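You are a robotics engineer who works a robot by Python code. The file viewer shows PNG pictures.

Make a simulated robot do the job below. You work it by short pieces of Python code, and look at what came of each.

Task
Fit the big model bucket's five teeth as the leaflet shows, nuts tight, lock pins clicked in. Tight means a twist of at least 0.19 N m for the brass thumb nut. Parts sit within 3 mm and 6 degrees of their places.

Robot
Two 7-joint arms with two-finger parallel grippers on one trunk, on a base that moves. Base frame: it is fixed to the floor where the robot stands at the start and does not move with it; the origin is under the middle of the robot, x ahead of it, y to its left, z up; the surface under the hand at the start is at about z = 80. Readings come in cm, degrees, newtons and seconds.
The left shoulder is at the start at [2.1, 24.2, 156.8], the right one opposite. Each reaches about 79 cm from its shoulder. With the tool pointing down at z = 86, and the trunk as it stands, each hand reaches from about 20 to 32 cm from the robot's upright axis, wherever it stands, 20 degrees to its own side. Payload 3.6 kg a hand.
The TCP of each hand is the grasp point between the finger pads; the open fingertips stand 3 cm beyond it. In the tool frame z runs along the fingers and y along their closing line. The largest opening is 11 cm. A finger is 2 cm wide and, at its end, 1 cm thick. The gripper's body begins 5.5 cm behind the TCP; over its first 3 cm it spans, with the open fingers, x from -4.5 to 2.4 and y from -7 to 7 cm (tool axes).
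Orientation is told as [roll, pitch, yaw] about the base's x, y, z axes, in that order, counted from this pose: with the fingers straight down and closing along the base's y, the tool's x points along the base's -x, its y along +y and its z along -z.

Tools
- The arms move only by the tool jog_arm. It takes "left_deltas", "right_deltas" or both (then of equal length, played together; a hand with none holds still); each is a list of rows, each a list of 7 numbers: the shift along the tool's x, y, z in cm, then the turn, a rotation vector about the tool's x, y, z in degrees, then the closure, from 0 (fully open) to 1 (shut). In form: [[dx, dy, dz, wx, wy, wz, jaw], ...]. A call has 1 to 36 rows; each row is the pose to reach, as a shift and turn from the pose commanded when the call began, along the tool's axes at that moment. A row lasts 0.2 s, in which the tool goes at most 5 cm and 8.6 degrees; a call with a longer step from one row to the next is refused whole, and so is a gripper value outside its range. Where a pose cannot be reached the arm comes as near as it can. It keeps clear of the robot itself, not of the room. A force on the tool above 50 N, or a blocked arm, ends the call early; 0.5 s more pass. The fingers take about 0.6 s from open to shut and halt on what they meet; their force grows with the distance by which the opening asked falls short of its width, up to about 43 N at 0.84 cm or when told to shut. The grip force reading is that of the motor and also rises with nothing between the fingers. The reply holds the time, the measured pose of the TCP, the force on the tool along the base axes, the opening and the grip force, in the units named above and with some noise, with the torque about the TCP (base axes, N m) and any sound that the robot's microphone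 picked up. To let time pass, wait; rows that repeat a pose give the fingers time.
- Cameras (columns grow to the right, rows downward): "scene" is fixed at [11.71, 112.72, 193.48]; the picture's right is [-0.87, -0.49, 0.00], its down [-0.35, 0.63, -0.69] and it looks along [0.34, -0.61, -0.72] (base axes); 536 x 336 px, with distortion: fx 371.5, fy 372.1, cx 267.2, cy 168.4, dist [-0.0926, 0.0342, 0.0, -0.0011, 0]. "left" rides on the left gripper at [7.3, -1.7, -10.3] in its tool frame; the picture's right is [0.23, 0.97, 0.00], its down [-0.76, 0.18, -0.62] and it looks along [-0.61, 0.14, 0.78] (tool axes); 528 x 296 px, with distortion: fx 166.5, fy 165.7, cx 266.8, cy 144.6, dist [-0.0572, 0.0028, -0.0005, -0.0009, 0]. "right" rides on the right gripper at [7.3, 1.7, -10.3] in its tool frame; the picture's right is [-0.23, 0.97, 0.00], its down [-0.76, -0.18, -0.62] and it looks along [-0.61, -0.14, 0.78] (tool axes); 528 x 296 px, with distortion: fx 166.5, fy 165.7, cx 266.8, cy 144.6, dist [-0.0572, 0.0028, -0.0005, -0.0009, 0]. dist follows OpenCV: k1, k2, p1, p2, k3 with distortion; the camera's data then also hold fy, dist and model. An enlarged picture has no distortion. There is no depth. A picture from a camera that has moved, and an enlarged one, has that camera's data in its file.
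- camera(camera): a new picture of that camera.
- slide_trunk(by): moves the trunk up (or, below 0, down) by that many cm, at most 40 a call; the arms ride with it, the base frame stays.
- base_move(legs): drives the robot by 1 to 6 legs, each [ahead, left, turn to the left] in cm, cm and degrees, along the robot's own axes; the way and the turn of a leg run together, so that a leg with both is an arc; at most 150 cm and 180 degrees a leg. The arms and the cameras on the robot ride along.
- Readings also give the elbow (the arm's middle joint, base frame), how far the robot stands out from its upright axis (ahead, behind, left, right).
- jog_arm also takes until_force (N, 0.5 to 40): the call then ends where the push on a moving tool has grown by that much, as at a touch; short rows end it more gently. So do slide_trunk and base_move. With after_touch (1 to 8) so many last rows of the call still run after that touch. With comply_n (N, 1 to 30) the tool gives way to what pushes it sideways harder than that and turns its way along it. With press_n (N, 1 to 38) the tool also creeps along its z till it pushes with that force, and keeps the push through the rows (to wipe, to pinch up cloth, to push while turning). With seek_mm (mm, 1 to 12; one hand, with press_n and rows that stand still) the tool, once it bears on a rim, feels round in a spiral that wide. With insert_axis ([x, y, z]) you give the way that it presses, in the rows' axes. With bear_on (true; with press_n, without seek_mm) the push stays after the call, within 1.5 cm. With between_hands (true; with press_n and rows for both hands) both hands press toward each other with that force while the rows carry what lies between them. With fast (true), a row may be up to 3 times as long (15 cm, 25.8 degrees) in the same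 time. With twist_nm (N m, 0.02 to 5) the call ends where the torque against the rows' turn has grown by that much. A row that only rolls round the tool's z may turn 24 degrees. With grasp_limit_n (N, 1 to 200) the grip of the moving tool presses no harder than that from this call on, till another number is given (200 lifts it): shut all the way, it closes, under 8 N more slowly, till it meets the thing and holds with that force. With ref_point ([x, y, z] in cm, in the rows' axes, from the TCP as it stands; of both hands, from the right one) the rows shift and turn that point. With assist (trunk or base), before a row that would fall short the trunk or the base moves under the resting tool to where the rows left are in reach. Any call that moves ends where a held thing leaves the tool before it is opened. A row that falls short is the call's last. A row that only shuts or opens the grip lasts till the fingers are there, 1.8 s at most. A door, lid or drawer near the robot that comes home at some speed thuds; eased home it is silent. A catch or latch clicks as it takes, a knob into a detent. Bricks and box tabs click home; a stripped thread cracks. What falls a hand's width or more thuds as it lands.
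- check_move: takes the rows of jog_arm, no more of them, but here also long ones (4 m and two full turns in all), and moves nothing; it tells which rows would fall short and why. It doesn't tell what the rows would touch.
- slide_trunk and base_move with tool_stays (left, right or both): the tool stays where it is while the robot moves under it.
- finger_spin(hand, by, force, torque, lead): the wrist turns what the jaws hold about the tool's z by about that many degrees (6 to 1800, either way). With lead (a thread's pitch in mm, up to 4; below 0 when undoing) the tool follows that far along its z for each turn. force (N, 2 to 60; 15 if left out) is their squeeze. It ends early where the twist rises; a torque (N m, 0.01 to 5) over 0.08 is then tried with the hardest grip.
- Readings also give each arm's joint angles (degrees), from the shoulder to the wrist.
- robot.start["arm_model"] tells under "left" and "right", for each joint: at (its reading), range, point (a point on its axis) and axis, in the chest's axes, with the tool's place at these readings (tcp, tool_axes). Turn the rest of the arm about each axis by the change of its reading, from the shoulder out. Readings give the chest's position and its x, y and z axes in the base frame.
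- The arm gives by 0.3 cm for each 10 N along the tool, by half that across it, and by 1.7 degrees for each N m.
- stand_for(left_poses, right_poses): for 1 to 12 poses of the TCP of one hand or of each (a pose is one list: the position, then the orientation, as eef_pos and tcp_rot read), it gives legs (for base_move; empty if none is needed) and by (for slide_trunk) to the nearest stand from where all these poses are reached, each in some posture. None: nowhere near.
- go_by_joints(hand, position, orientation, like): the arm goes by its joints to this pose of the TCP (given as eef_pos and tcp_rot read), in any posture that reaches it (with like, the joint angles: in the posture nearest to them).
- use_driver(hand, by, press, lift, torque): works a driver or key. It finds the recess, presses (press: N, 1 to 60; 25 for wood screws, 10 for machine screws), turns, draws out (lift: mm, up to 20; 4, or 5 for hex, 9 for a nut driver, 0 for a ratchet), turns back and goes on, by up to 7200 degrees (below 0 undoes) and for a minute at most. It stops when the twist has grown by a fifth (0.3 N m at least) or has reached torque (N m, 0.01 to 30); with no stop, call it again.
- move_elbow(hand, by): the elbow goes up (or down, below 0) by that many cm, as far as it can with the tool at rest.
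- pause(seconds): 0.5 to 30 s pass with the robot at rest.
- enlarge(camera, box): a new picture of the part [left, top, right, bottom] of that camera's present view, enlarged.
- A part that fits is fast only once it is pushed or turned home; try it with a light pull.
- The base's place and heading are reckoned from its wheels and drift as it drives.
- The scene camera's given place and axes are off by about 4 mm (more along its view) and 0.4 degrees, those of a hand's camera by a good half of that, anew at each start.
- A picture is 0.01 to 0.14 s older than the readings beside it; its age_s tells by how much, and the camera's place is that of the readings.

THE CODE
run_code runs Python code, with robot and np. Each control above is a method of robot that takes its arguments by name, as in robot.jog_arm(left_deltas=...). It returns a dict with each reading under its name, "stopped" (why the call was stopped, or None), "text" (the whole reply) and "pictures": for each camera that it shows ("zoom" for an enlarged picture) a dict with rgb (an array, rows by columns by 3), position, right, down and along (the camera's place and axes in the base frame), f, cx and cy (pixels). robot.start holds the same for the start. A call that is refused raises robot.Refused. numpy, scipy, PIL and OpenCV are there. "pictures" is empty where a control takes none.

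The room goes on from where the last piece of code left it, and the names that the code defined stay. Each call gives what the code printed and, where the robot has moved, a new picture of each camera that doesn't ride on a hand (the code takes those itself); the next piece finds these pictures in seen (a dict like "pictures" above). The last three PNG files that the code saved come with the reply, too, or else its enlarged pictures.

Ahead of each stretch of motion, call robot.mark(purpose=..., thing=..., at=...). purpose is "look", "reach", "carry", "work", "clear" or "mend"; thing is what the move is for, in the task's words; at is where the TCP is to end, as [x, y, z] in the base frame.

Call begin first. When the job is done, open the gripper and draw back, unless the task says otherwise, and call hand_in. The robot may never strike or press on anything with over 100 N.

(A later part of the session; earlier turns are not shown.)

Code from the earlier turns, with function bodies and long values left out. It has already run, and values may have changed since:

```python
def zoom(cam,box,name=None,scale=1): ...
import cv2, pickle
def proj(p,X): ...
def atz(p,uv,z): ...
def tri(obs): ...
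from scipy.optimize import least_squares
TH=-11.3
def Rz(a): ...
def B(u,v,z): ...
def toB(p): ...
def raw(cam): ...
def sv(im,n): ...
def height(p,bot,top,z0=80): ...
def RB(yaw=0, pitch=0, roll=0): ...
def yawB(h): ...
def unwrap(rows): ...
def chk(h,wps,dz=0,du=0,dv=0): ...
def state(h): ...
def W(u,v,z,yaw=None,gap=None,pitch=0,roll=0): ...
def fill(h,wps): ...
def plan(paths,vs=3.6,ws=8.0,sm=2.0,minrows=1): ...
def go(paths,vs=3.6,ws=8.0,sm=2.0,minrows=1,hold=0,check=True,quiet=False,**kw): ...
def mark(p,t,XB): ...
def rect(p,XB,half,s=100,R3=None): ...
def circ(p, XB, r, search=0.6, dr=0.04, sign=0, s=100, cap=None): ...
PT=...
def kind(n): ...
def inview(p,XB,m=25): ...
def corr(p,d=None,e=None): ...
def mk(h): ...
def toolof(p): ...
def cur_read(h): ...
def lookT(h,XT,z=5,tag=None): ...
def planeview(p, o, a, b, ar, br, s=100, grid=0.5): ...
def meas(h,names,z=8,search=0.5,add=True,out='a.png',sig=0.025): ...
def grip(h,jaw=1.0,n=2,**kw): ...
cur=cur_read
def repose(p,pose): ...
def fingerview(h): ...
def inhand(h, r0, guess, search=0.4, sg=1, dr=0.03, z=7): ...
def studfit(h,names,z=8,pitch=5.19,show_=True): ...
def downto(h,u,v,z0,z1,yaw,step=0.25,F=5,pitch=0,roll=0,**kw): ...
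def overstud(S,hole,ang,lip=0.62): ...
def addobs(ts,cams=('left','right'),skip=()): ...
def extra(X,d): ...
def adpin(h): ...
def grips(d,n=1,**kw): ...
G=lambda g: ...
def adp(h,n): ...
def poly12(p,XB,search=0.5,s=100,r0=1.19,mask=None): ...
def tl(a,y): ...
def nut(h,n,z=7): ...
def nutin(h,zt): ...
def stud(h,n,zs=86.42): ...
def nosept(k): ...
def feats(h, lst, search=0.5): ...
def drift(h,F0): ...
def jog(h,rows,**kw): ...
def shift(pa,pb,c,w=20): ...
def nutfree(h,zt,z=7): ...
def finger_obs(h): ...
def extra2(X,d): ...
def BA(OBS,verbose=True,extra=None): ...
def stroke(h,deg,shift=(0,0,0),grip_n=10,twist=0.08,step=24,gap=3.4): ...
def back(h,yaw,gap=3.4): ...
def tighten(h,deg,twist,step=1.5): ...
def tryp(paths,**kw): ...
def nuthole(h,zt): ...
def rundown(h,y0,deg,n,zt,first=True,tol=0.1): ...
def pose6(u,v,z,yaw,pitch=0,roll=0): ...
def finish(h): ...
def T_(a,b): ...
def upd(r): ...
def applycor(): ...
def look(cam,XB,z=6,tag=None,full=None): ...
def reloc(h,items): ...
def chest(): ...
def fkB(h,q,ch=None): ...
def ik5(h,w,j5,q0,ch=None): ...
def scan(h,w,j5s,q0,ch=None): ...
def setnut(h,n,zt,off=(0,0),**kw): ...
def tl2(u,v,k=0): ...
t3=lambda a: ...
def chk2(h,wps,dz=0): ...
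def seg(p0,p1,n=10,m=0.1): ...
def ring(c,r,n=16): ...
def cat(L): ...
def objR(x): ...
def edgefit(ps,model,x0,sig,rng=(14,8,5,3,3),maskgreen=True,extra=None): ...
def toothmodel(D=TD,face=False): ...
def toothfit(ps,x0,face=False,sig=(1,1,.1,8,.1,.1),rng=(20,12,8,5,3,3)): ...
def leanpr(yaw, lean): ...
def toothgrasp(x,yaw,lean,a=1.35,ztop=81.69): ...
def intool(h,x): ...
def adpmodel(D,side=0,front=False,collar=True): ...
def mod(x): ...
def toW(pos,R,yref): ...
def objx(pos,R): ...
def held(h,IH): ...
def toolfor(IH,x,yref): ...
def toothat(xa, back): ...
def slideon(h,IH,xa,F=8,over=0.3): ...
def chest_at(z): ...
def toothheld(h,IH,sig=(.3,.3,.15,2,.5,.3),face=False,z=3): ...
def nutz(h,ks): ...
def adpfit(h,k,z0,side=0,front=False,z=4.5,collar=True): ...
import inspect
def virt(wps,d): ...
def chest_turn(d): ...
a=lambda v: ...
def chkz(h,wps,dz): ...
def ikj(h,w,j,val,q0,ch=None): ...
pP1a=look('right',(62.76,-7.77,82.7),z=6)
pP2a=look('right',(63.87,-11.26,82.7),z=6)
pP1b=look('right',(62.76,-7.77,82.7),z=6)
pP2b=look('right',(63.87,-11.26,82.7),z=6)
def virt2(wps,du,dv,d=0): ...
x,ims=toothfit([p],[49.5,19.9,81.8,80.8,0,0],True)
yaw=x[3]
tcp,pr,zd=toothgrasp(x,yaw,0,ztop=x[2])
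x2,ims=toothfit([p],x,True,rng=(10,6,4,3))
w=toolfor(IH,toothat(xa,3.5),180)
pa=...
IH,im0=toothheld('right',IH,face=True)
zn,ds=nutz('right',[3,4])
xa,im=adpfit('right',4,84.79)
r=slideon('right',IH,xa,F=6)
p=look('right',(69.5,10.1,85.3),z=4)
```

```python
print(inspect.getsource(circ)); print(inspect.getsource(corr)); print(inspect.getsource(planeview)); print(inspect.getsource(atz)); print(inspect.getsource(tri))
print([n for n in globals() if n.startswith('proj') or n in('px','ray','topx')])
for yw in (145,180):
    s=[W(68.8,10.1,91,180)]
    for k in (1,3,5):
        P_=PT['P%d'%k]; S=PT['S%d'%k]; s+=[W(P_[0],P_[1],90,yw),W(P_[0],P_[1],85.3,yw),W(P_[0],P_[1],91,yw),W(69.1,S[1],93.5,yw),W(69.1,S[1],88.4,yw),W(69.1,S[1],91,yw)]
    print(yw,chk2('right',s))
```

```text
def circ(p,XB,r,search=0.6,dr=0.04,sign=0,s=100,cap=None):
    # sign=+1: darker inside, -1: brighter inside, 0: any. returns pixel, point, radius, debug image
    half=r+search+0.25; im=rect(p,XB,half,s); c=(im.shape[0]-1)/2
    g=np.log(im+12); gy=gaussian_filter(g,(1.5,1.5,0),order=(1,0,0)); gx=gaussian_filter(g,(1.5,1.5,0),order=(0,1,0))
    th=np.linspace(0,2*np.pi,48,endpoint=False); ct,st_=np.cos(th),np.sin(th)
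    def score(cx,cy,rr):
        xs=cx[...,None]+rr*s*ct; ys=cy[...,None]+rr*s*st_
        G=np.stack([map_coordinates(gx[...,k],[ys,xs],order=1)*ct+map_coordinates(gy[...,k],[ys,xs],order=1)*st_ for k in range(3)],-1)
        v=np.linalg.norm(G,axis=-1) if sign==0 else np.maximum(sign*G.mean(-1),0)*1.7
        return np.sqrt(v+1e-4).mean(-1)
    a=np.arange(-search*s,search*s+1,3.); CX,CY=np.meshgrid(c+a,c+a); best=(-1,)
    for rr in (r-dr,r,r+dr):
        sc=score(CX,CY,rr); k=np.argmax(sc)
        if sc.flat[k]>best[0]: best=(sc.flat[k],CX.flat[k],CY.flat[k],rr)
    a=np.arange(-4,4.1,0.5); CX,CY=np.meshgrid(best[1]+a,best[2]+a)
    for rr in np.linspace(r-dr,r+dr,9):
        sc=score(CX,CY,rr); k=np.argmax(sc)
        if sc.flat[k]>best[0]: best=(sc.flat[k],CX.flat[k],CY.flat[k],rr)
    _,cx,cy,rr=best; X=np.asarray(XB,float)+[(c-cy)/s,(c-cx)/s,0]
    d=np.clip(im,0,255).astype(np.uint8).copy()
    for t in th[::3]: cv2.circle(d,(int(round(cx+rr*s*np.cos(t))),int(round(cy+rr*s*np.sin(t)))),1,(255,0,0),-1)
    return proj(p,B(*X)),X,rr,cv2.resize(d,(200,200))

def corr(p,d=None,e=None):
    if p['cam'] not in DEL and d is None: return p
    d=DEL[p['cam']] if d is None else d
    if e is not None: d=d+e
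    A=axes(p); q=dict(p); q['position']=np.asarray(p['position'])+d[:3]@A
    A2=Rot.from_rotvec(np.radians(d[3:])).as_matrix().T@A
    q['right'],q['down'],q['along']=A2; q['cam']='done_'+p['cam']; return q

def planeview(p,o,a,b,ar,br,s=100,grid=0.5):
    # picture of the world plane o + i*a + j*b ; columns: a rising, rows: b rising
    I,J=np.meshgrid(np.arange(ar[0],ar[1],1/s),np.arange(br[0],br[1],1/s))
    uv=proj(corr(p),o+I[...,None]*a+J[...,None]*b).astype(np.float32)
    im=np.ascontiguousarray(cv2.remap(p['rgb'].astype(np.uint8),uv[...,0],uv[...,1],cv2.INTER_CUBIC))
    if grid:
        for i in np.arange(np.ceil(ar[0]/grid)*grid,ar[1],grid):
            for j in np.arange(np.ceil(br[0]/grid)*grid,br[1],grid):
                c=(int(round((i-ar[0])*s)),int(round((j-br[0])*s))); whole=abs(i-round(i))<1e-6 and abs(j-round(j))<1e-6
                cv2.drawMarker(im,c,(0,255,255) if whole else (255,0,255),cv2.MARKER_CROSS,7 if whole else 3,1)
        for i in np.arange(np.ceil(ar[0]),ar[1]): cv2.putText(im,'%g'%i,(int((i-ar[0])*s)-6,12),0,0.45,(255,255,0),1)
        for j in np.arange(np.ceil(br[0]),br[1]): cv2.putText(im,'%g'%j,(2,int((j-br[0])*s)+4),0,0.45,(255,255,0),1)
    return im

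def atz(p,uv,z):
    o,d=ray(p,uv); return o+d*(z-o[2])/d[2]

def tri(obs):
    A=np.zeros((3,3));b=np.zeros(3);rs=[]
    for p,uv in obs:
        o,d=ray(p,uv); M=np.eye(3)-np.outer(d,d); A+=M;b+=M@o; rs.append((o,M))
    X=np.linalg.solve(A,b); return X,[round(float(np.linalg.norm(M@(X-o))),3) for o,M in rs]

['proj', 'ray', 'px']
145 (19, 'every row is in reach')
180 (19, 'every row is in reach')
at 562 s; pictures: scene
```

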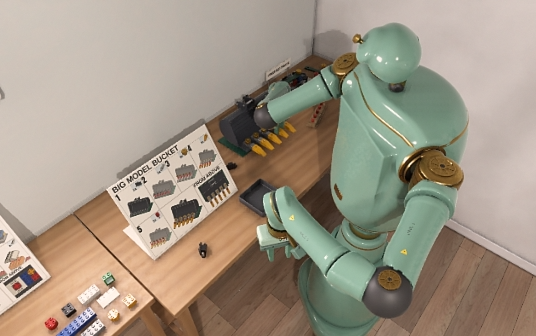

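```python
def redmask(p):
    im=cv2.GaussianBlur(p['rgb'].astype(np.float32),(0,0),1.0); s=im.sum(2)+1
    return (im[...,0]/s>0.54)&(im[...,1]/s<0.27)&(im[...,0]>35)
def redcont(p,XB):
    m=redmask(p).astype(np.uint8); n,lab,st_,cen=cv2.connectedComponentsWithStats(m)
    c=proj(corr(p),B(*XB)); k=min([i for i in range(1,n) if st_[i,4]>150],key=lambda i:np.linalg.norm(cen[i]-c))
    cs,_=cv2.findContours((lab==k).astype(np.uint8),cv2.RETR_EXTERNAL,cv2.CHAIN_APPROX_NONE); return max(cs,key=len)[:,0,:].astype(float)
def headpts(u,v,zt,zb,r,ed=0.08,ax=(0,0)):
    t=np.linspace(0,2*np.pi,72,endpoint=False); P=[]
    for rr,z in [(r-ed,zt),(r-0.3*ed,zt-0.3*ed),(r,zt-ed),(r,zb+ed),(r-0.3*ed,zb+0.3*ed),(r-ed,zb)]:
        P.append(np.c_[u+rr*np.cos(t)+ax[0]*(z-zt),v+rr*np.sin(t)+ax[1]*(z-zt),np.full(len(t),z)])
    return np.vstack(P)@Rz(TH).T
def suppres(p,cont,P,dirs=np.linspace(0,2*np.pi,36,endpoint=False)):
    D=np.c_[np.cos(dirs),np.sin(dirs)]; uv=proj(corr(p),P); return (uv@D.T).max(0)-((cont@D.T).max(0)+0.5)
for ps,g in (([pP1a,pP1b],(62.76,-7.77)),([pP2a,pP2b],(63.87,-11.26))):
    cs=[redcont(p,(*g,82.7)) for p in ps]
    s=least_squares(lambda x:np.concatenate([suppres(p,c,headpts(*x)) for p,c in zip(ps,cs)]),[*g,83.16,82.1,0.7],diff_step=1e-5)
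    print(s.x.round(3),np.std(s.fun))
    for p,c in zip(ps,cs):
        s=least_squares(lambda x:suppres(p,c,headpts(x[0],x[1],83.16,x[2],x[3])),[*g,82.1,0.7],diff_step=1e-5); print('  ',s.x.round(3),np.std(s.fun))
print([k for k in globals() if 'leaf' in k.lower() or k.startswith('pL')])
p=zoom('scene',[135,205,185,250]); 
```

```text
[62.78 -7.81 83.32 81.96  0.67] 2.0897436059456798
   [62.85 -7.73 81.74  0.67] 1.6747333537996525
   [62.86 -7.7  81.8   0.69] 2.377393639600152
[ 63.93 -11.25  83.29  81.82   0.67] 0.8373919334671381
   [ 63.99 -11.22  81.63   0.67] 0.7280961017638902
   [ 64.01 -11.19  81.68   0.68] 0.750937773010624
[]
at 562 s; pictures: 1293_zoom.png
```

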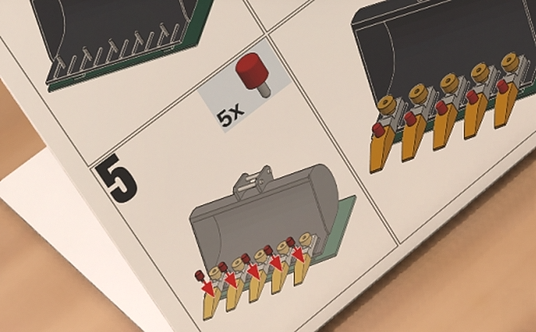

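```python
mark('clear','tooth on adapter 4',(68.8,10.1,90))
grip('right',G(3.2),1)
YP=145
P_=PT['P1']
mark('reach','first lock pin',(P_[0],P_[1],85.15))
go({'right':[W(68.8,10.1,90.8,179.3),W(66,2,91,165,2.6),W(P_[0]+0.3,P_[1]+1,90,147),W(P_[0],P_[1],88,YP)]})
def pinfit(h,g,zt=83.22,hh=1.45,z=5):
    p=look(h,(g[0],g[1],zt-0.6),z=z); c=redcont(p,(g[0],g[1],zt-0.6))
    s=least_squares(lambda x:suppres(p,c,headpts(x[0],x[1],zt,zt-hh,x[2])),[g[0],g[1],0.68],diff_step=1e-5,loss='soft_l1')
    uv,X,rr,d=circ(corr(p),[s.x[0],s.x[1],zt],0.63,0.25,0.04)
    im=p['rgb'].astype(np.uint8).copy()
    for q in proj(corr(p),headpts(s.x[0],s.x[1],zt,zt-hh,s.x[2])[[*range(144,216,4),*range(216,288,4)]]): cv2.circle(im,(int(round(q[0])),int(round(q[1]))),1,(0,255,0),-1)
    print('pin',s.x.round(3),round(np.std(s.fun),2),'top circle',X,rr); return s.x,im,p
xp,im,p1=pinfit('right',P_); xq,im2,p2=pinfit('right',PT['P2'])
sv(np.hstack([im,im2]),'a.png'); sv(cv2.resize(raw('right')['rgb'],None,fx=2,fy=2),'b.png')
```

```text
t 563.0 stopped None | chest [ 14.66  28.83 130.72] right joints allow a turn about the tool's z of: [260.0, -80.0]
  right B [69.   10.11 87.09] rot [0.5, 0.2, 167.65] F(B) [ 0.47 -0.31  0.1 ] T(B) [-0.02  0.01 -0.03] open 3.18 grip 0.1 
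     q [63.8, 5.9, 117.0, 102.9, 97.9, 90.9, -91.3] elbow [ 55.08  34.51 114.4 ]
9 rows t 565.3 stopped None | chest [ 14.65  28.84 130.72] right joints allow a turn about the tool's z of: [260.0, -90.0]
  right B [62.63 -7.82 87.87] rot [0.2, -0.2, 133.55] F(B) [ 0.55  0.31 -0.2 ] T(B) [ 0.01  0.   -0.01] open 2.67 grip 0.0 
     q [51.8, 31.3, 130.2, 98.7, 96.1, 99.3, -85.7] elbow [ 60.57  20.84 112.13]
pin [62.76 -8.    0.64] 2.4 top circle [62.77 -7.96 83.22] 0.67
pin [ 63.83 -11.46   0.65] 1.15 top circle [ 63.9  -11.48  83.22] 0.67
at 565 s; pictures: scene, a.png, b.png
```

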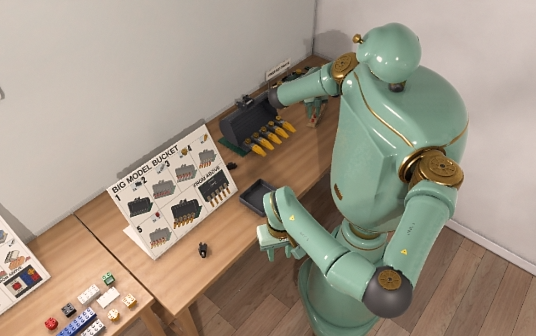

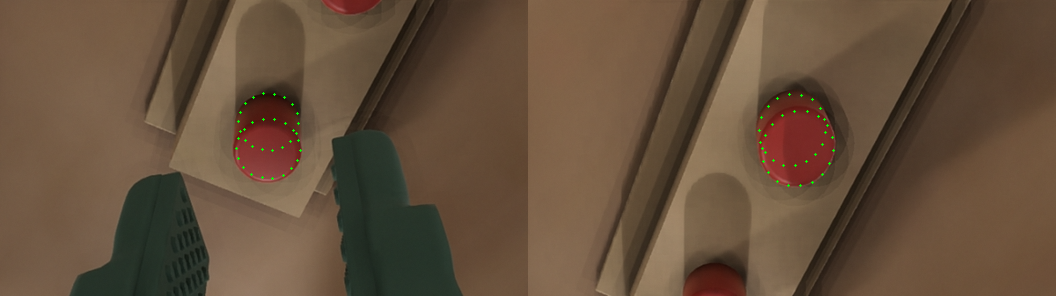

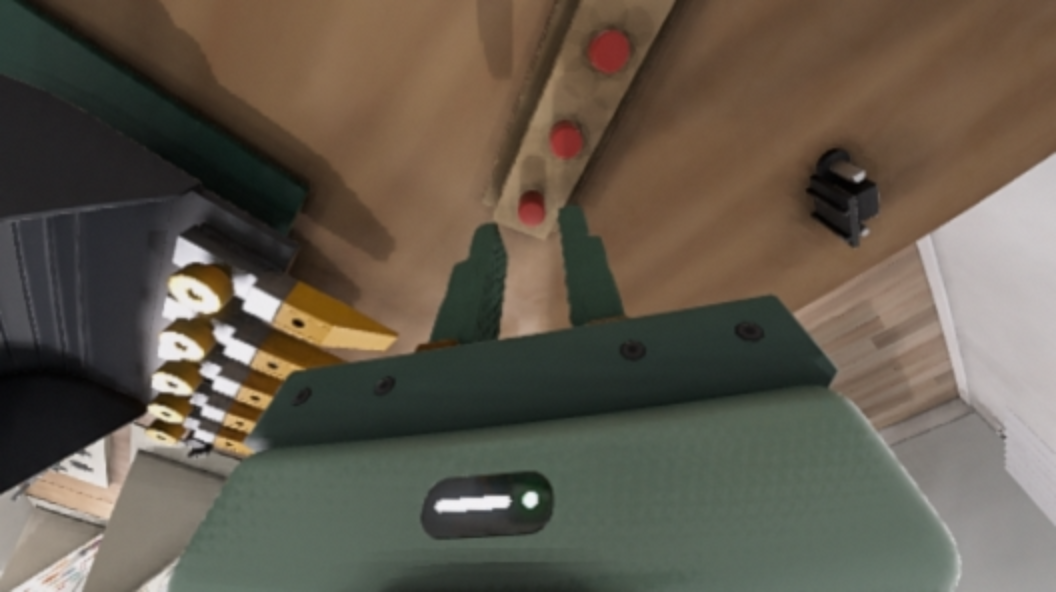

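```python
r=go({'right':[W(62.77,-7.97,86.8,YP),W(62.77,-7.97,85.1,YP)]},vs=1.2,until_force=6)
xp,im,p1=pinfit('right',(62.77,-7.97))
pos,R=cur('right'); hin=R.T@(B(xp[0],xp[1],83.22)-pos); print('head top in tool',hin)
assert r['stopped'] is None and abs(hin[1])<0.25 and abs(hin[0])<0.35
grip('right',1.0,1)
p=lookT('right',[0,0,3],z=5)
sv(np.hstack([im,p['rgb']]),'a.png')
```

```text
5 rows t 566.9 stopped None | chest [ 14.65  28.82 130.72] right joints allow a turn about the tool's z of: [250.0, -140.0]
  right B [62.84 -7.92 85.01] rot [-0.3, -0.2, 133.65] F(B) [-0.22  0.06  0.8 ] T(B) [ 0.   -0.02 -0.03] open 2.67 grip 0.1 
     q [48.4, 30.7, 133.1, 93.8, 100.3, 96.1, -82.2] elbow [ 59.71  19.92 111.27]
pin [62.9  -8.07  0.62] 3.5 top circle [62.91 -8.07 83.22] 0.67
head top in tool [0.14 0.1  1.79]
t 567.4 stopped None | chest [ 14.65  28.83 130.72] right joints allow a turn about the tool's z of: [250.0, -140.0]
  right B [62.8  -7.94 85.03] rot [-0.3, -0.2, 133.65] F(B) [ 0.35 -0.75  0.5 ] T(B) [ 0.01 -0.03 -0.03] open 1.22 grip 42.9 
     q [48.3, 30.7, 133.1, 93.9, 100.3, 96.1, -82.3] elbow [ 59.71  19.92 111.27]
at 567 s; pictures: scene, a.png
```

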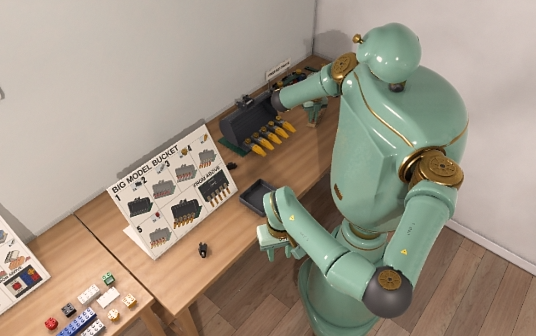

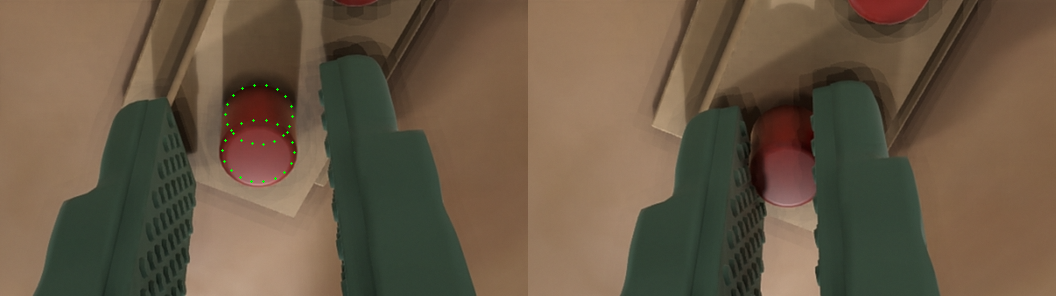

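```python
def pinlift(h,to,yaw):
    s=state(h); S=to
    return [W(s[0],s[1],s[2]+3.2,yaw),W(s[0]+0.2*(S[0]-s[0]),s[1]+0.12*(S[1]-s[1]),92.3,yaw),W(S[0]-0.6,S[1]-2,92.8,yaw),W(S[0],S[1],91.8,yaw)]
H={k:(PT['S%d'%k][0]-4.6,PT['S%d'%k][1]) for k in range(1,6)}
mark('carry','lock pin to tooth 1',(*H[1],88.7))
s=state('right')
r=go({'right':[W(s[0],s[1],s[2]+2.4,YP)]},vs=1.0,sm=1,until_force=5)
assert r['stopped'] is None
r=go({'right':[W(s[0]+0.8,s[1]+2,91.5,YP),W(66.5,5,92.8,YP),W(H[1][0]-0.5,H[1][1]-2.5,92.8,YP),W(*H[1],91.8,YP)]})
p=lookT('right',[0,0,5],z=6); sv(cv2.resize(p['rgb'],None,fx=2,fy=2,interpolation=cv2.INTER_CUBIC),'a.png')
pos,R=cur('right'); sv(planeview(p,pos,R[:,1],-R[:,2],(-2,2),(-7.5,-1),s=100),'b.png')
```

```text
4 rows t 568.9 stopped None | chest [ 14.65  28.83 130.71] right joints allow a turn about the tool's z of: [260.0, -90.0]
  right B [62.75 -7.86 87.54] rot [-0.1, 0.5, 133.65] F(B) [-0.45 -0.8   0.2 ] T(B) [0.   0.   0.01] open 1.22 grip 42.7 
     q [52.0, 31.6, 130.8, 98.3, 97.2, 98.0, -85.6] elbow [ 60.73  20.81 112.15]
13 rows t 571.9 stopped None | chest [ 14.53  28.86 130.83] right joints allow a turn about the tool's z of: [200.0, -130.0]
  right B [69.22 25.8  91.73] rot [0.2, -0.1, 133.65] F(B) [-0.14 -0.33 -0.2 ] T(B) [0.   0.   0.02] open 1.22 grip 43.1 
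     q [73.7, -15.0, 107.7, 107.5, 89.2, 89.9, -35.5] elbow [ 47.86  42.9  119.3 ]
at 572 s; pictures: scene, a.png, b.png
```

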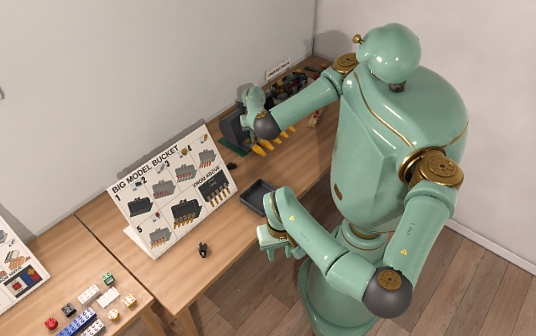

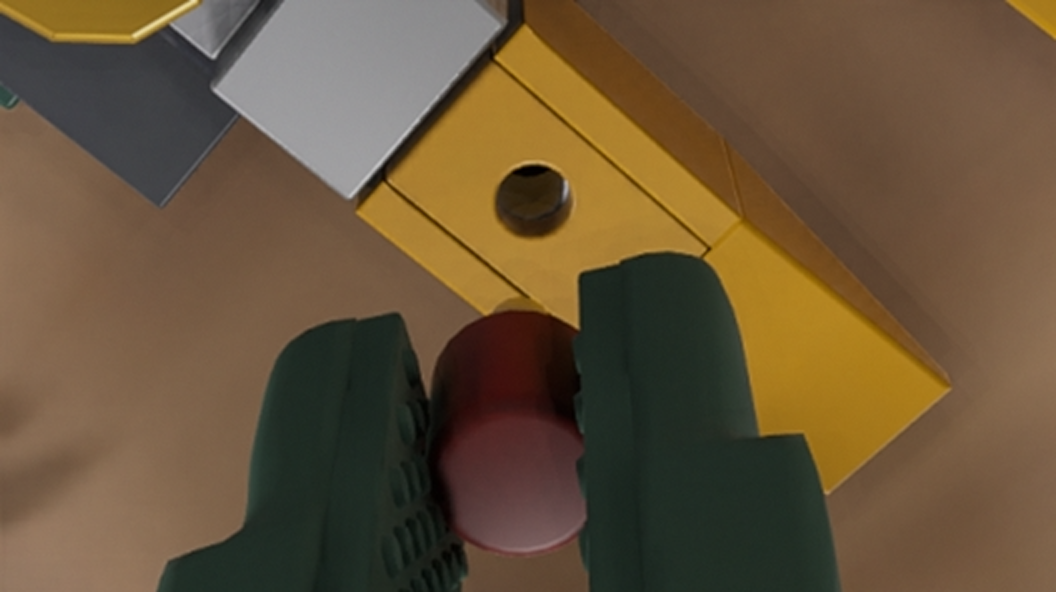

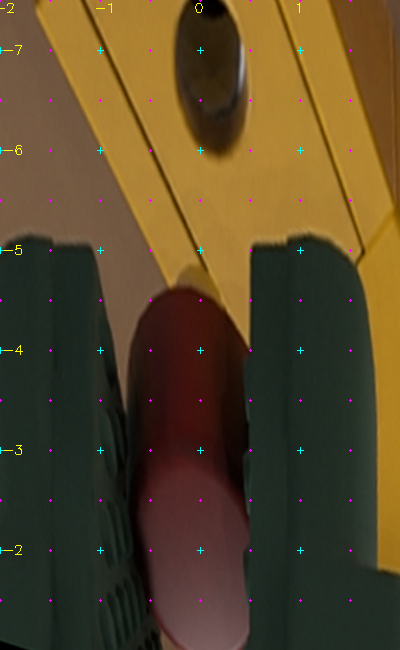

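```python
def toolplane_circ(h,p,zt,g=(0.05,0),r=0.68,search=0.3,dr=0.05,sign=0):
    pos,R=cur(h); XB=toB(pos+R@[g[0],g[1],zt]); uv,X,rr,d=circ(corr(p),XB,r,search,dr,sign); return R.T@(B(*X)-pos),rr,d
def pinhole(h,k,zt,zh=85.28):
    p=lookT(h,[0,0,4.3],z=6); hin,rr,d1=toolplane_circ(h,p,zt)
    q=look(h,(*H[k],zh),z=8); uv,X,r2,d2=circ(corr(q),[*H[k],zh],0.34,0.5,0.03)
    pos,R=cur(h); tip=toB(pos+R@[hin[0],hin[1],zt+2.6])
    print('head in tool',hin.round(3),round(rr,3),'hole',X,round(r2,3),'tip',tip,'diff',(X-tip).round(3))
    return hin,X,tip,np.hstack([p['rgb'].astype(np.uint8),cv2.resize(d1,(296,296)),cv2.resize(d2,(296,296))]),q
hin,X,tip,im,q=pinhole('right',1,1.85)
sv(im,'a.png'); sv(planeview(q,B(*X),B(0,-1,0),B(-1,0,0),(-1.3,1.3),(-1.6,1.0),s=220,grid=0),'b.png')
zn,ds=nutz('right',[1,2])
```

```text
head in tool [ 0.02 -0.03  1.85] 0.63 hole [69.21 25.61 85.28] 0.355 tip [69.24 25.8  87.28] diff [-0.03 -0.2  -2.  ]
1 [73.89 25.61 86.58] 0.33 [73.88 25.61 86.58] 1.2
2 [73.81 20.43 86.58] 0.33 [73.82 20.43 86.58] 1.204
nut top 86.53
at 572 s; pictures: a.png, b.png
```

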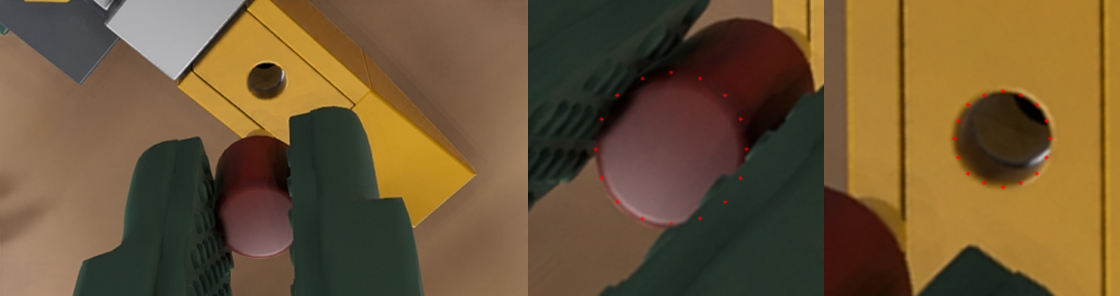

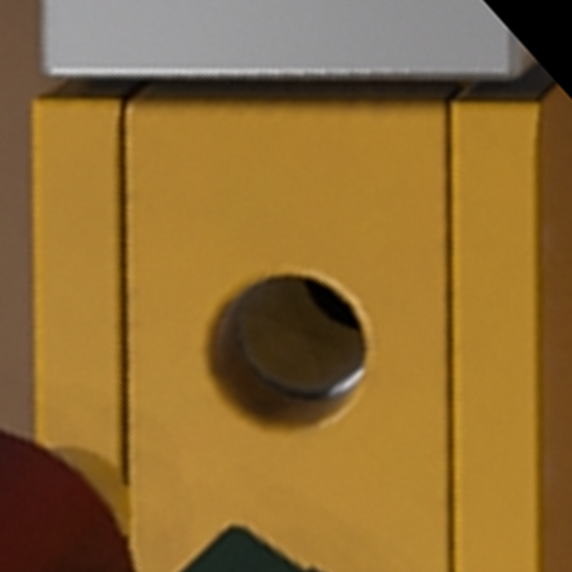

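```python
s=state('right'); d=X-tip+[0.03,0,0]
mark('work','lock pin into tooth 1',(s[0]+d[0],s[1]+d[1],88.55))
r=downto('right',s[0]+d[0],s[1]+d[1],90.3,88.3,s[3],step=0.15,F=8,pitch=0,roll=0)
print(r['text'][-700:])
p=lookT('right',[0,0,3],z=5); sv(cv2.resize(p['rgb'],None,fx=2,fy=2,interpolation=cv2.INTER_CUBIC),'a.png')
```

```text
t 575.8 stopped stopped in row 17 (right hand): the force on the tool changed by as much as was asked; the commanded pose now lies on the row's line, as far along as the tool got | chest [ 14.53  28.86 130.82] right joints allow a turn about the tool's z of: [200.0, -140.0] stopped in row 17 (right hand): the force on the tool changed by as much as was asked; the commanded pose now lies on the row's line, as far along as the tool got
  right B [69.09 25.78 88.93] rot [0.0, 0.0, 133.65] F(B) [-0.08  0.39 -1.5 ] T(B) [ 0.03 -0.03 -0.01] open 1.22 grip 43.1 
     q [69.9, -14.5, 108.4, 104.0, 93.5, 87.9, -33.5] elbow [ 47.41  42.55 117.1 ]
right_wrist_force: [0.0, 0.4, -1.5]
right_ft_torque: [0.02, -0.03, -0.01]
right_opening: 1.22
right_gripper_force: 43.1
right_joint angles: [69.9, -14.5, 108.4, 104.0, 93.5, 87.9, -33.5]
right_elbow: [54.75, 32.81, 117.1]
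right joints allow a turn about the tool's z of: [200.0, -140.0]
trunk travel left (down, up): [-42.1, 34.2]
robot x, y, heading: [18.3, 23.84, 44.2]
stands out: [45.3, 31.3, 51.7, 56.5]
chest position: [19.92, 25.37, 130.82]
chest axes: [[0.7155, 0.6959, -0.0615], [-0.6973, 0.7168, 0.0], [0.0441, 0.0429, 0.9981]]
stopped in row 17 (right hand): the force on the tool changed by as much as was asked; the commanded pose now lies on the row's line, as far along as the tool got
at 576 s; pictures: scene, a.png
```

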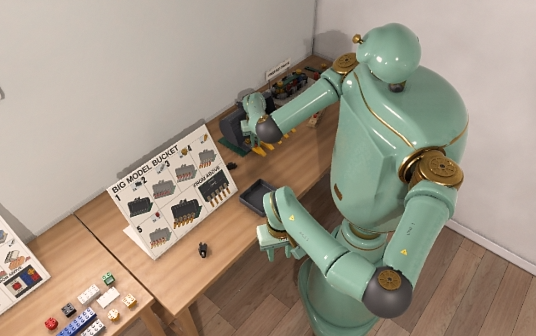

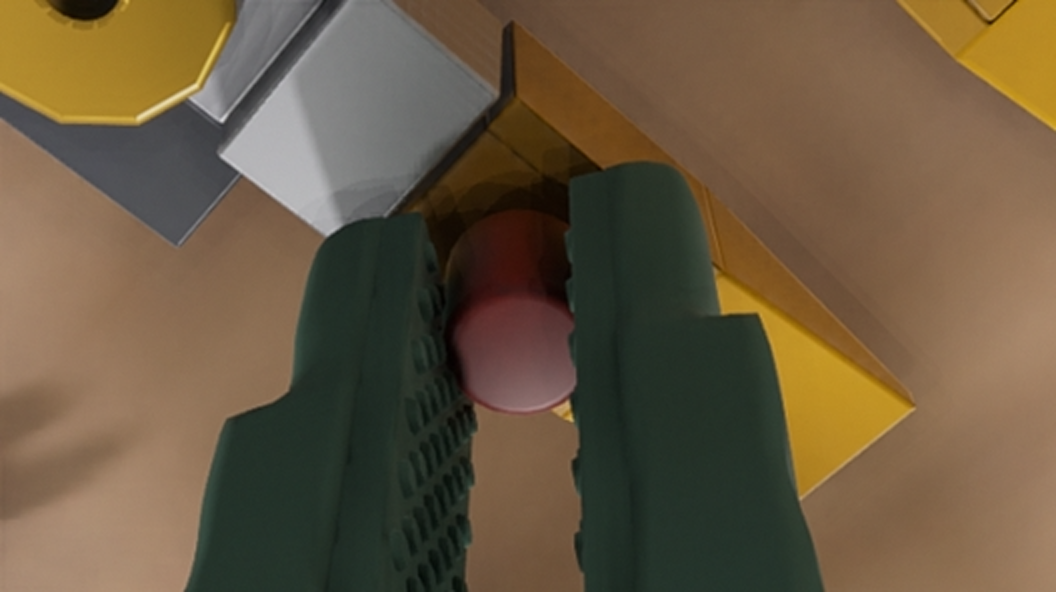

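```python
def snd(r): return [l for l in r['text'].split('\n') if 'sound' in l.lower() or 'click' in l.lower()]
r=jog('right',[[0,0,0.12*k,0,0,0,1] for k in range(1,10)],until_force=20); print(snd(r))
p=lookT('right',[0,0,3],z=5); sv(cv2.resize(p['rgb'],None,fx=2,fy=2,interpolation=cv2.INTER_CUBIC),'a.png')
```

```text
t 577.8 stopped None | chest [ 14.33  28.87 130.79] right joints allow a turn about the tool's z of: [200.0, -140.0] heard: snap
  right B [69.22 25.7  88.66] rot [0.0, 0.1, 133.65] F(B) [-2.18 -0.33 14.3 ] T(B) [-0.03  0.09  0.  ] open 1.22 grip 43.0 
     q [69.1, -14.3, 108.3, 103.0, 94.1, 87.5, -32.8] elbow [ 47.3   42.02 116.94]
[]
at 578 s; pictures: scene, a.png
```

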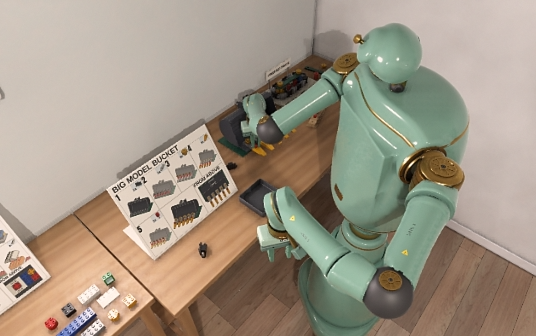

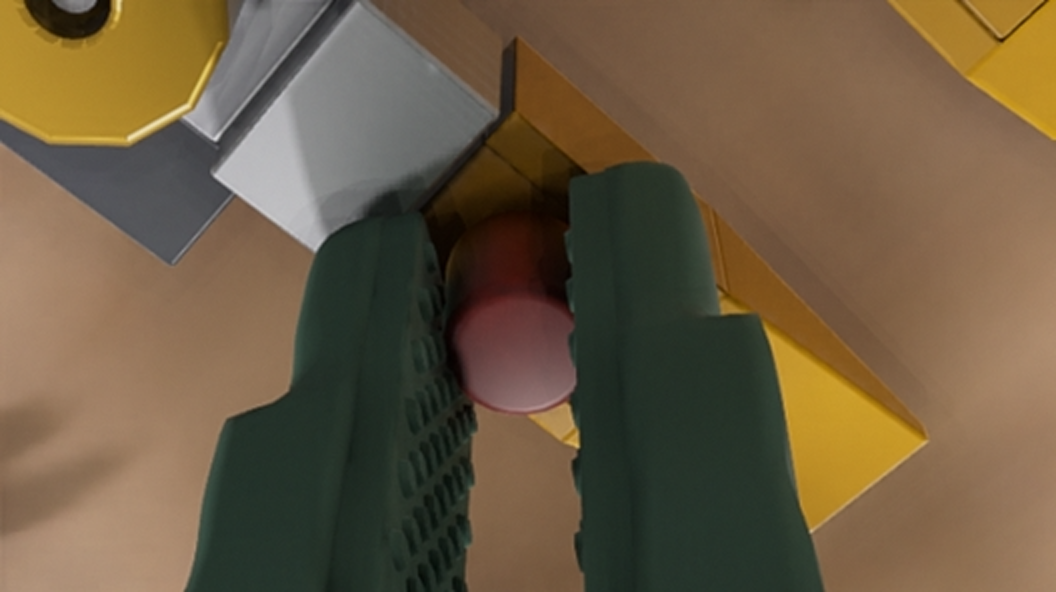

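```python
def snd(r): return r.get('heard'),r.get('right_mean force')
r=jog('right',[[0,0,-0.45,0,0,0,1],[0,0,-0.8,0,0,0,1],[0,0,-0.95,0,0,0,1],[0,0,-0.95,0,0,0,1],[0,0,-0.95,0,0,0,1]]); print(snd(r))
p=lookT('right',[0,0,3],z=5); sv(cv2.resize(p['rgb'],None,fx=2,fy=2,interpolation=cv2.INTER_CUBIC),'a.png')
```

```text
t 578.9 stopped None | chest [ 14.64  28.97 130.74] right joints allow a turn about the tool's z of: [200.0, -140.0]
  right B [69.3  25.67 88.73] rot [0.1, -0.1, 133.65] F(B) [-0.02  0.1  -6.7 ] T(B) [0.   0.03 0.03] open 1.22 grip 43.5 
     q [69.4, -14.5, 108.3, 103.6, 93.8, 87.9, -33.2] elbow [ 47.21  42.45 117.26]
(None, [-0.26, 0.05, -7.23])
at 579 s; pictures: scene, a.png
```

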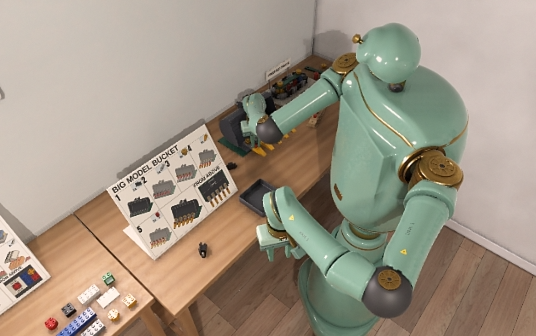

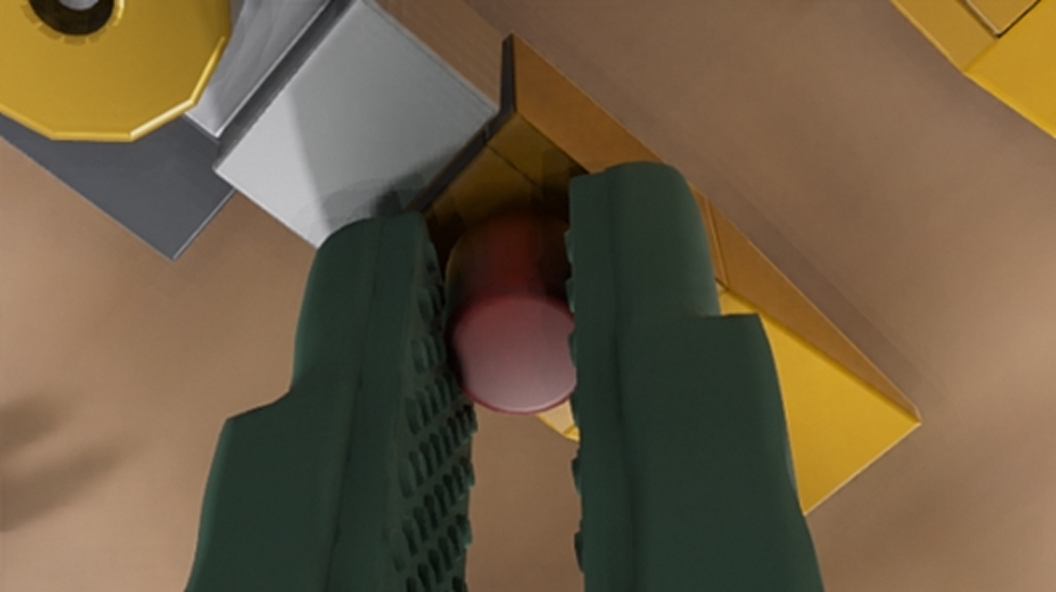

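```python
def pintop(h,g,zt=83.17,z=6):
    p=look(h,(g[0],g[1],zt-0.5),z=z); uv,X,rr,d=circ(corr(p),[g[0],g[1],zt],0.66,0.45,0.04); print('pin top',X,round(rr,3)); return X,np.hstack([p['rgb'].astype(np.uint8),cv2.resize(d,(296,296))])
def nextpin(k,kprev):
    s=state('right'); P_=np.array(PT['P%d'%k][:2])+[0.05,-0.22]
    mark('clear','lock pin in tooth %d'%kprev,(s[0],s[1],91))
    grip('right',G(2.6),1)
    mark('reach','lock pin %d'%k,(*P_,85.05))
    a_=np.array(s[:2]); 
    go({'right':[W(s[0],s[1],91.3,YP),W(*(a_+0.25*(P_-a_)),92,YP),W(*(a_+0.9*(P_-a_)),90,YP),W(*P_,87.8,YP)]},vs=4)
    return pintop('right',P_)
Xp,im=nextpin(2,1); sv(im,'a.png')
sv(zoom('scene',[235,120,305,165])['rgb'],'b.png')
```

```text
t 580.6 stopped None | chest [ 14.56  28.77 130.82] right joints allow a turn about the tool's z of: [200.0, -140.0]
  right B [69.26 25.62 88.78] rot [0.0, 0.0, 133.65] F(B) [-1.02  0.    0.6 ] T(B) [0.   0.03 0.02] open 2.6 grip 0.1 
     q [69.3, -14.5, 108.3, 103.8, 94.0, 87.9, -33.3] elbow [ 47.21  42.45 117.26]
13 rows t 583.6 stopped None | chest [ 14.69  28.85 130.73] right joints allow a turn about the tool's z of: [250.0, -90.0]
  right B [ 63.81 -11.53  87.85] rot [-0.2, -0.1, 133.55] F(B) [-0.49 -0.1   0.5 ] T(B) [-0.01  0.01  0.03] open 2.6 grip 0.0 
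     q [45.5, 36.2, 130.8, 90.3, 95.5, 101.7, -84.1] elbow [ 60.64  16.55 111.58]
pin top [ 63.81 -11.51  83.17] 0.68
at 584 s; pictures: scene, a.png, b.png
```

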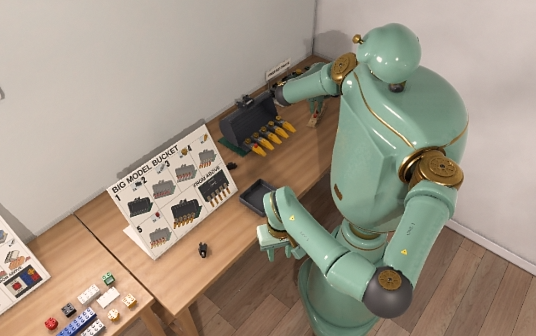

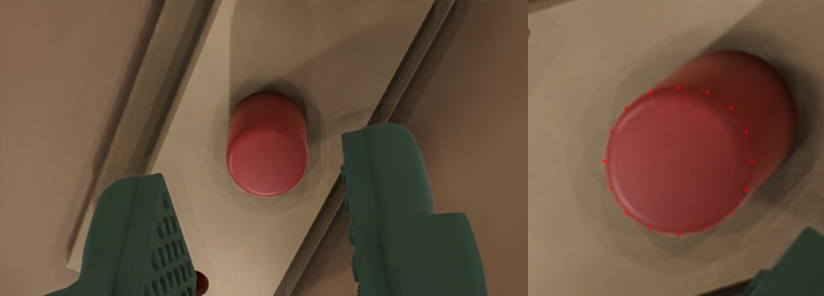

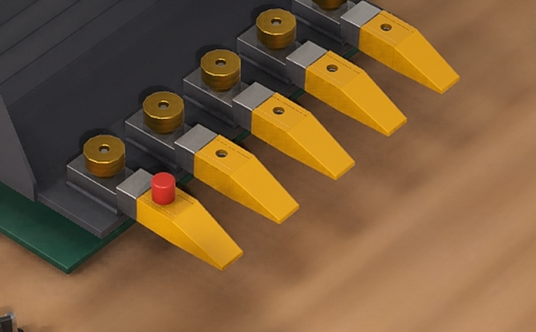

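```python
H={k:(PT['S%d'%k][0]-4.6+0.03,PT['S%d'%k][1]-0.18) for k in range(1,6)}
def pickpin(Xp,k):
    s=state('right')
    r=go({'right':[W(Xp[0],Xp[1],86.6,YP),W(Xp[0],Xp[1],85.05,YP)]},vs=1.2,until_force=6)
    X2,im=pintop('right',Xp); pos,R=cur('right'); h0=R.T@(B(*X2)-pos); print('head top in tool',h0)
    assert r['stopped'] is None and abs(h0[1])<0.25 and abs(h0[0])<0.35
    r=grip('right',1.0,1); assert 1.1<r['right_opening']<1.35
    mark('carry','lock pin to tooth %d'%k,(*H[k],88.7))
    s=state('right')
    r=go({'right':[W(s[0],s[1],s[2]+2.0,YP)]},vs=1.0,sm=1,until_force=5); assert r['stopped'] is None
    a_=np.array(s[:2]); b_=np.array(H[k])
    go({'right':[W(*(a_+0.1*(b_-a_)),90.3,YP),W(*(a_+0.45*(b_-a_)),91.8,YP),W(*(a_+0.9*(b_-a_)),91.8,YP),W(*b_,91.4,YP)]},vs=3.8)
    hin,X,tip,im2,q=pinhole('right',k,h0[2]); print('x before the grip',h0[0].round(3),'in hand',hin[0].round(3))
    return h0,hin,X,tip,im2,q
h0,hin,X,tip,im,q=pickpin(Xp,2)
sv(im,'a.png'); sv(planeview(q,B(*X),B(0,-1,0),B(-1,0,0),(-1.3,1.3),(-1.6,1.0),s=160,grid=0),'b.png')
```

```text
5 rows t 585.2 stopped None | chest [ 14.69  28.85 130.73] right joints allow a turn about the tool's z of: [250.0, -140.0]
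  right B [ 63.96 -11.35  85.03] rot [-0.2, -0.1, 134.15] F(B) [ 0.31 -0.04  0.1 ] T(B) [-0.    0.01  0.  ] open 2.6 grip 0.1 
     q [42.3, 34.9, 133.6, 86.0, 99.9, 97.6, -80.6] elbow [ 59.45  16.37 110.08]
pin top [ 64.01 -11.39  83.17] 0.68
head top in tool [0.06 0.01 1.86]
t 585.9 stopped None | chest [ 14.67  28.86 130.73] right joints allow a turn about the tool's z of: [250.0, -140.0]
  right B [ 63.98 -11.35  85.02] rot [-0.2, -0.1, 134.15] F(B) [0.49 0.61 0.6 ] T(B) [-0.    0.01 -0.01] open 1.23 grip 43.8 
     q [42.3, 34.9, 133.5, 85.9, 99.9, 97.5, -80.5] elbow [ 59.45  16.37 110.08]
3 rows t 587.0 stopped None | chest [ 14.68  28.85 130.74] right joints allow a turn about the tool's z of: [250.0, -90.0]
  right B [ 63.89 -11.46  87.01] rot [0.5, -0.2, 133.55] F(B) [ 0.16 -0.27  0.8 ] T(B) [ 0.01  0.   -0.01] open 1.23 grip 43.4 
     q [44.6, 35.3, 131.3, 89.3, 96.9, 100.1, -82.3] elbow [ 60.21  16.78 111.2 ]
11 rows t 589.6 stopped None | chest [ 14.56  28.88 130.88] right joints allow a turn about the tool's z of: [210.0, -120.0]
  right B [69.03 20.63 91.5 ] rot [-0.3, 0.3, 133.65] F(B) [ 0.71  0.04 -0.9 ] T(B) [ 0.    0.   -0.04] open 1.23 grip 42.8 
     q [71.1, -9.3, 108.9, 110.0, 91.7, 93.0, -45.7] elbow [ 50.    41.26 117.73]
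head in tool [-0.04 -0.07  1.86] 0.63 hole [69.06 20.67 85.28] 0.355 tip [69.07 20.71 87.04] diff [-0.01 -0.05 -1.76]
x before the grip 0.063 in hand -0.038
at 590 s; pictures: scene, a.png, b.png
```

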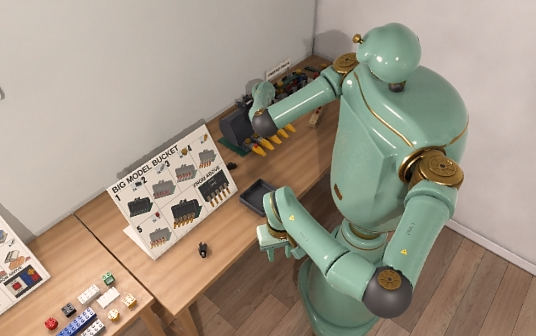

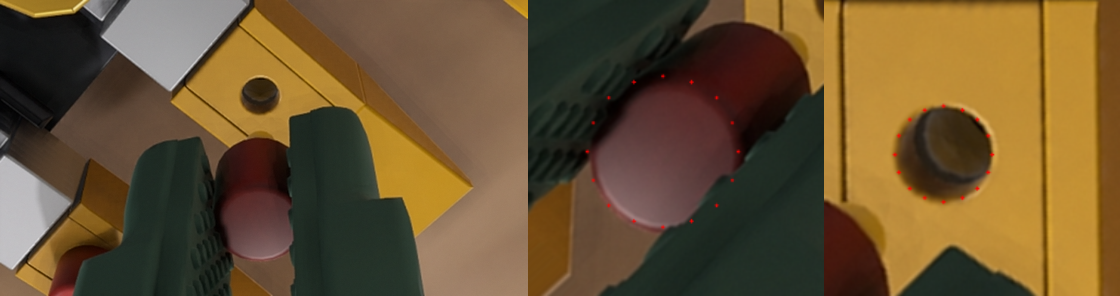

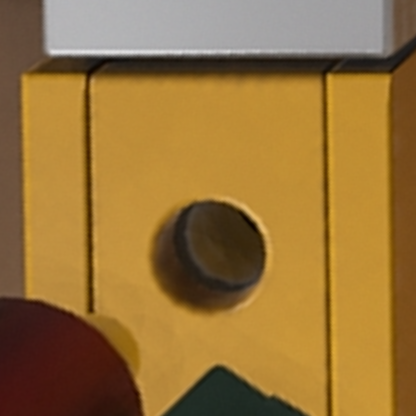

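```python
def presspin(k,X,xy,F=18):
    pos,R=cur('right'); s=state('right'); tip=toB(pos+R@[xy[0],xy[1],4.45]); d=X-tip+[0.02,0,0]; print('shift',d[:2].round(3))
    mark('work','lock pin into tooth %d'%k,(s[0]+d[0],s[1]+d[1],88.65))
    r=downto('right',s[0]+d[0],s[1]+d[1],90.1,87.9,s[3],step=0.16,F=F,pitch=s[4],roll=s[5]); print('heard',r.get('heard')); return r
def pullpin(r):
    Fz=r['right_wrist_force'][2]; b=0.044*(Fz+3.5)
    r2=jog('right',[[0,0,-0.6*b,0,0,0,1]]+[[0,0,-b,0,0,0,1]]*3); print(snd(r2)); return r2
r=presspin(2,X,(0.0,-0.03))
if r.get('heard') and 'snap' in str(r.get('heard')): r2=pullpin(r)
p=lookT('right',[0,0,3],z=5); sv(p['rgb'],'a.png')
```

```text
shift [0.   0.01]
t 593.5 stopped None | chest [ 14.43  28.95 130.83] right joints allow a turn about the tool's z of: [210.0, -130.0] heard: snap
  right B [69.17 20.56 88.63] rot [-0.4, 0.4, 133.55] F(B) [-0.14 -1.35 16.7 ] T(B) [0.02 0.12 0.02] open 1.23 grip 43.2 
     q [66.9, -8.8, 109.9, 105.3, 96.2, 90.8, -42.4] elbow [ 49.79  40.02 115.83]
heard snap
t 594.3 stopped None | chest [ 14.71  28.86 130.74] right joints allow a turn about the tool's z of: [210.0, -130.0]
  right B [69.19 20.56 88.65] rot [-0.2, 0.2, 133.65] F(B) [-0.39 -1.1  -7.  ] T(B) [-0.02  0.04  0.01] open 1.23 grip 42.8 
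     q [67.0, -9.0, 109.8, 105.8, 96.0, 91.0, -42.7] elbow [ 49.62  40.3  115.72]
(None, [-0.62, -0.76, -6.69])
at 594 s; pictures: scene, a.png
```

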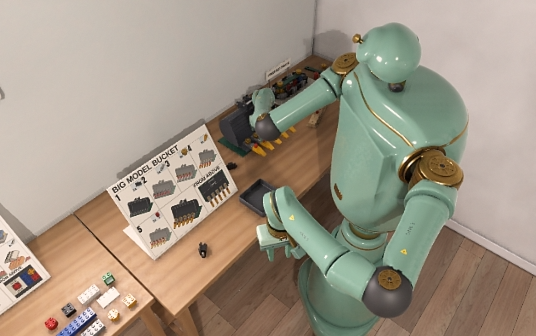

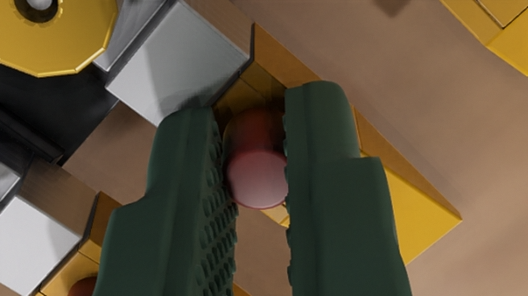

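```python
def pullpin(r):
    Fz=r['right_wrist_force'][2]; b=0.038*(Fz+3.5)
    r2=jog('right',[[0,0,-0.6*b,0,0,0,1]]+[[0,0,-b,0,0,0,1]]*3); print(snd(r2)); return r2
Xp,im=nextpin(3,2); sv(im,'a.png')
sv(zoom('scene',[235,120,305,165])['rgb'],'b.png')
```

```text
t 596.0 stopped None | chest [ 14.65  28.88 130.75] right joints allow a turn about the tool's z of: [210.0, -130.0]
  right B [69.02 20.42 88.5 ] rot [-0.4, 0.2, 133.65] F(B) [ 1.12  0.53 -0.1 ] T(B) [0.03 0.01 0.02] open 2.6 grip 0.1 
     q [67.0, -8.9, 109.9, 105.9, 96.2, 91.0, -43.0] elbow [ 49.62  40.3  115.72]
12 rows t 599.4 stopped None | chest [ 14.66  28.86 130.71] right joints allow a turn about the tool's z of: [250.0, -90.0]
  right B [ 65.2  -14.85  88.22] rot [0.3, 0.2, 133.85] F(B) [0.24 0.35 1.2 ] T(B) [-0.   -0.04 -0.02] open 2.6 grip 0.1 
     q [41.3, 41.6, 132.9, 81.9, 94.9, 100.2, -81.3] elbow [ 60.55  13.11 112.09]
pin top [ 64.99 -14.92  83.17] 0.69
at 599 s; pictures: scene, a.png, b.png
```

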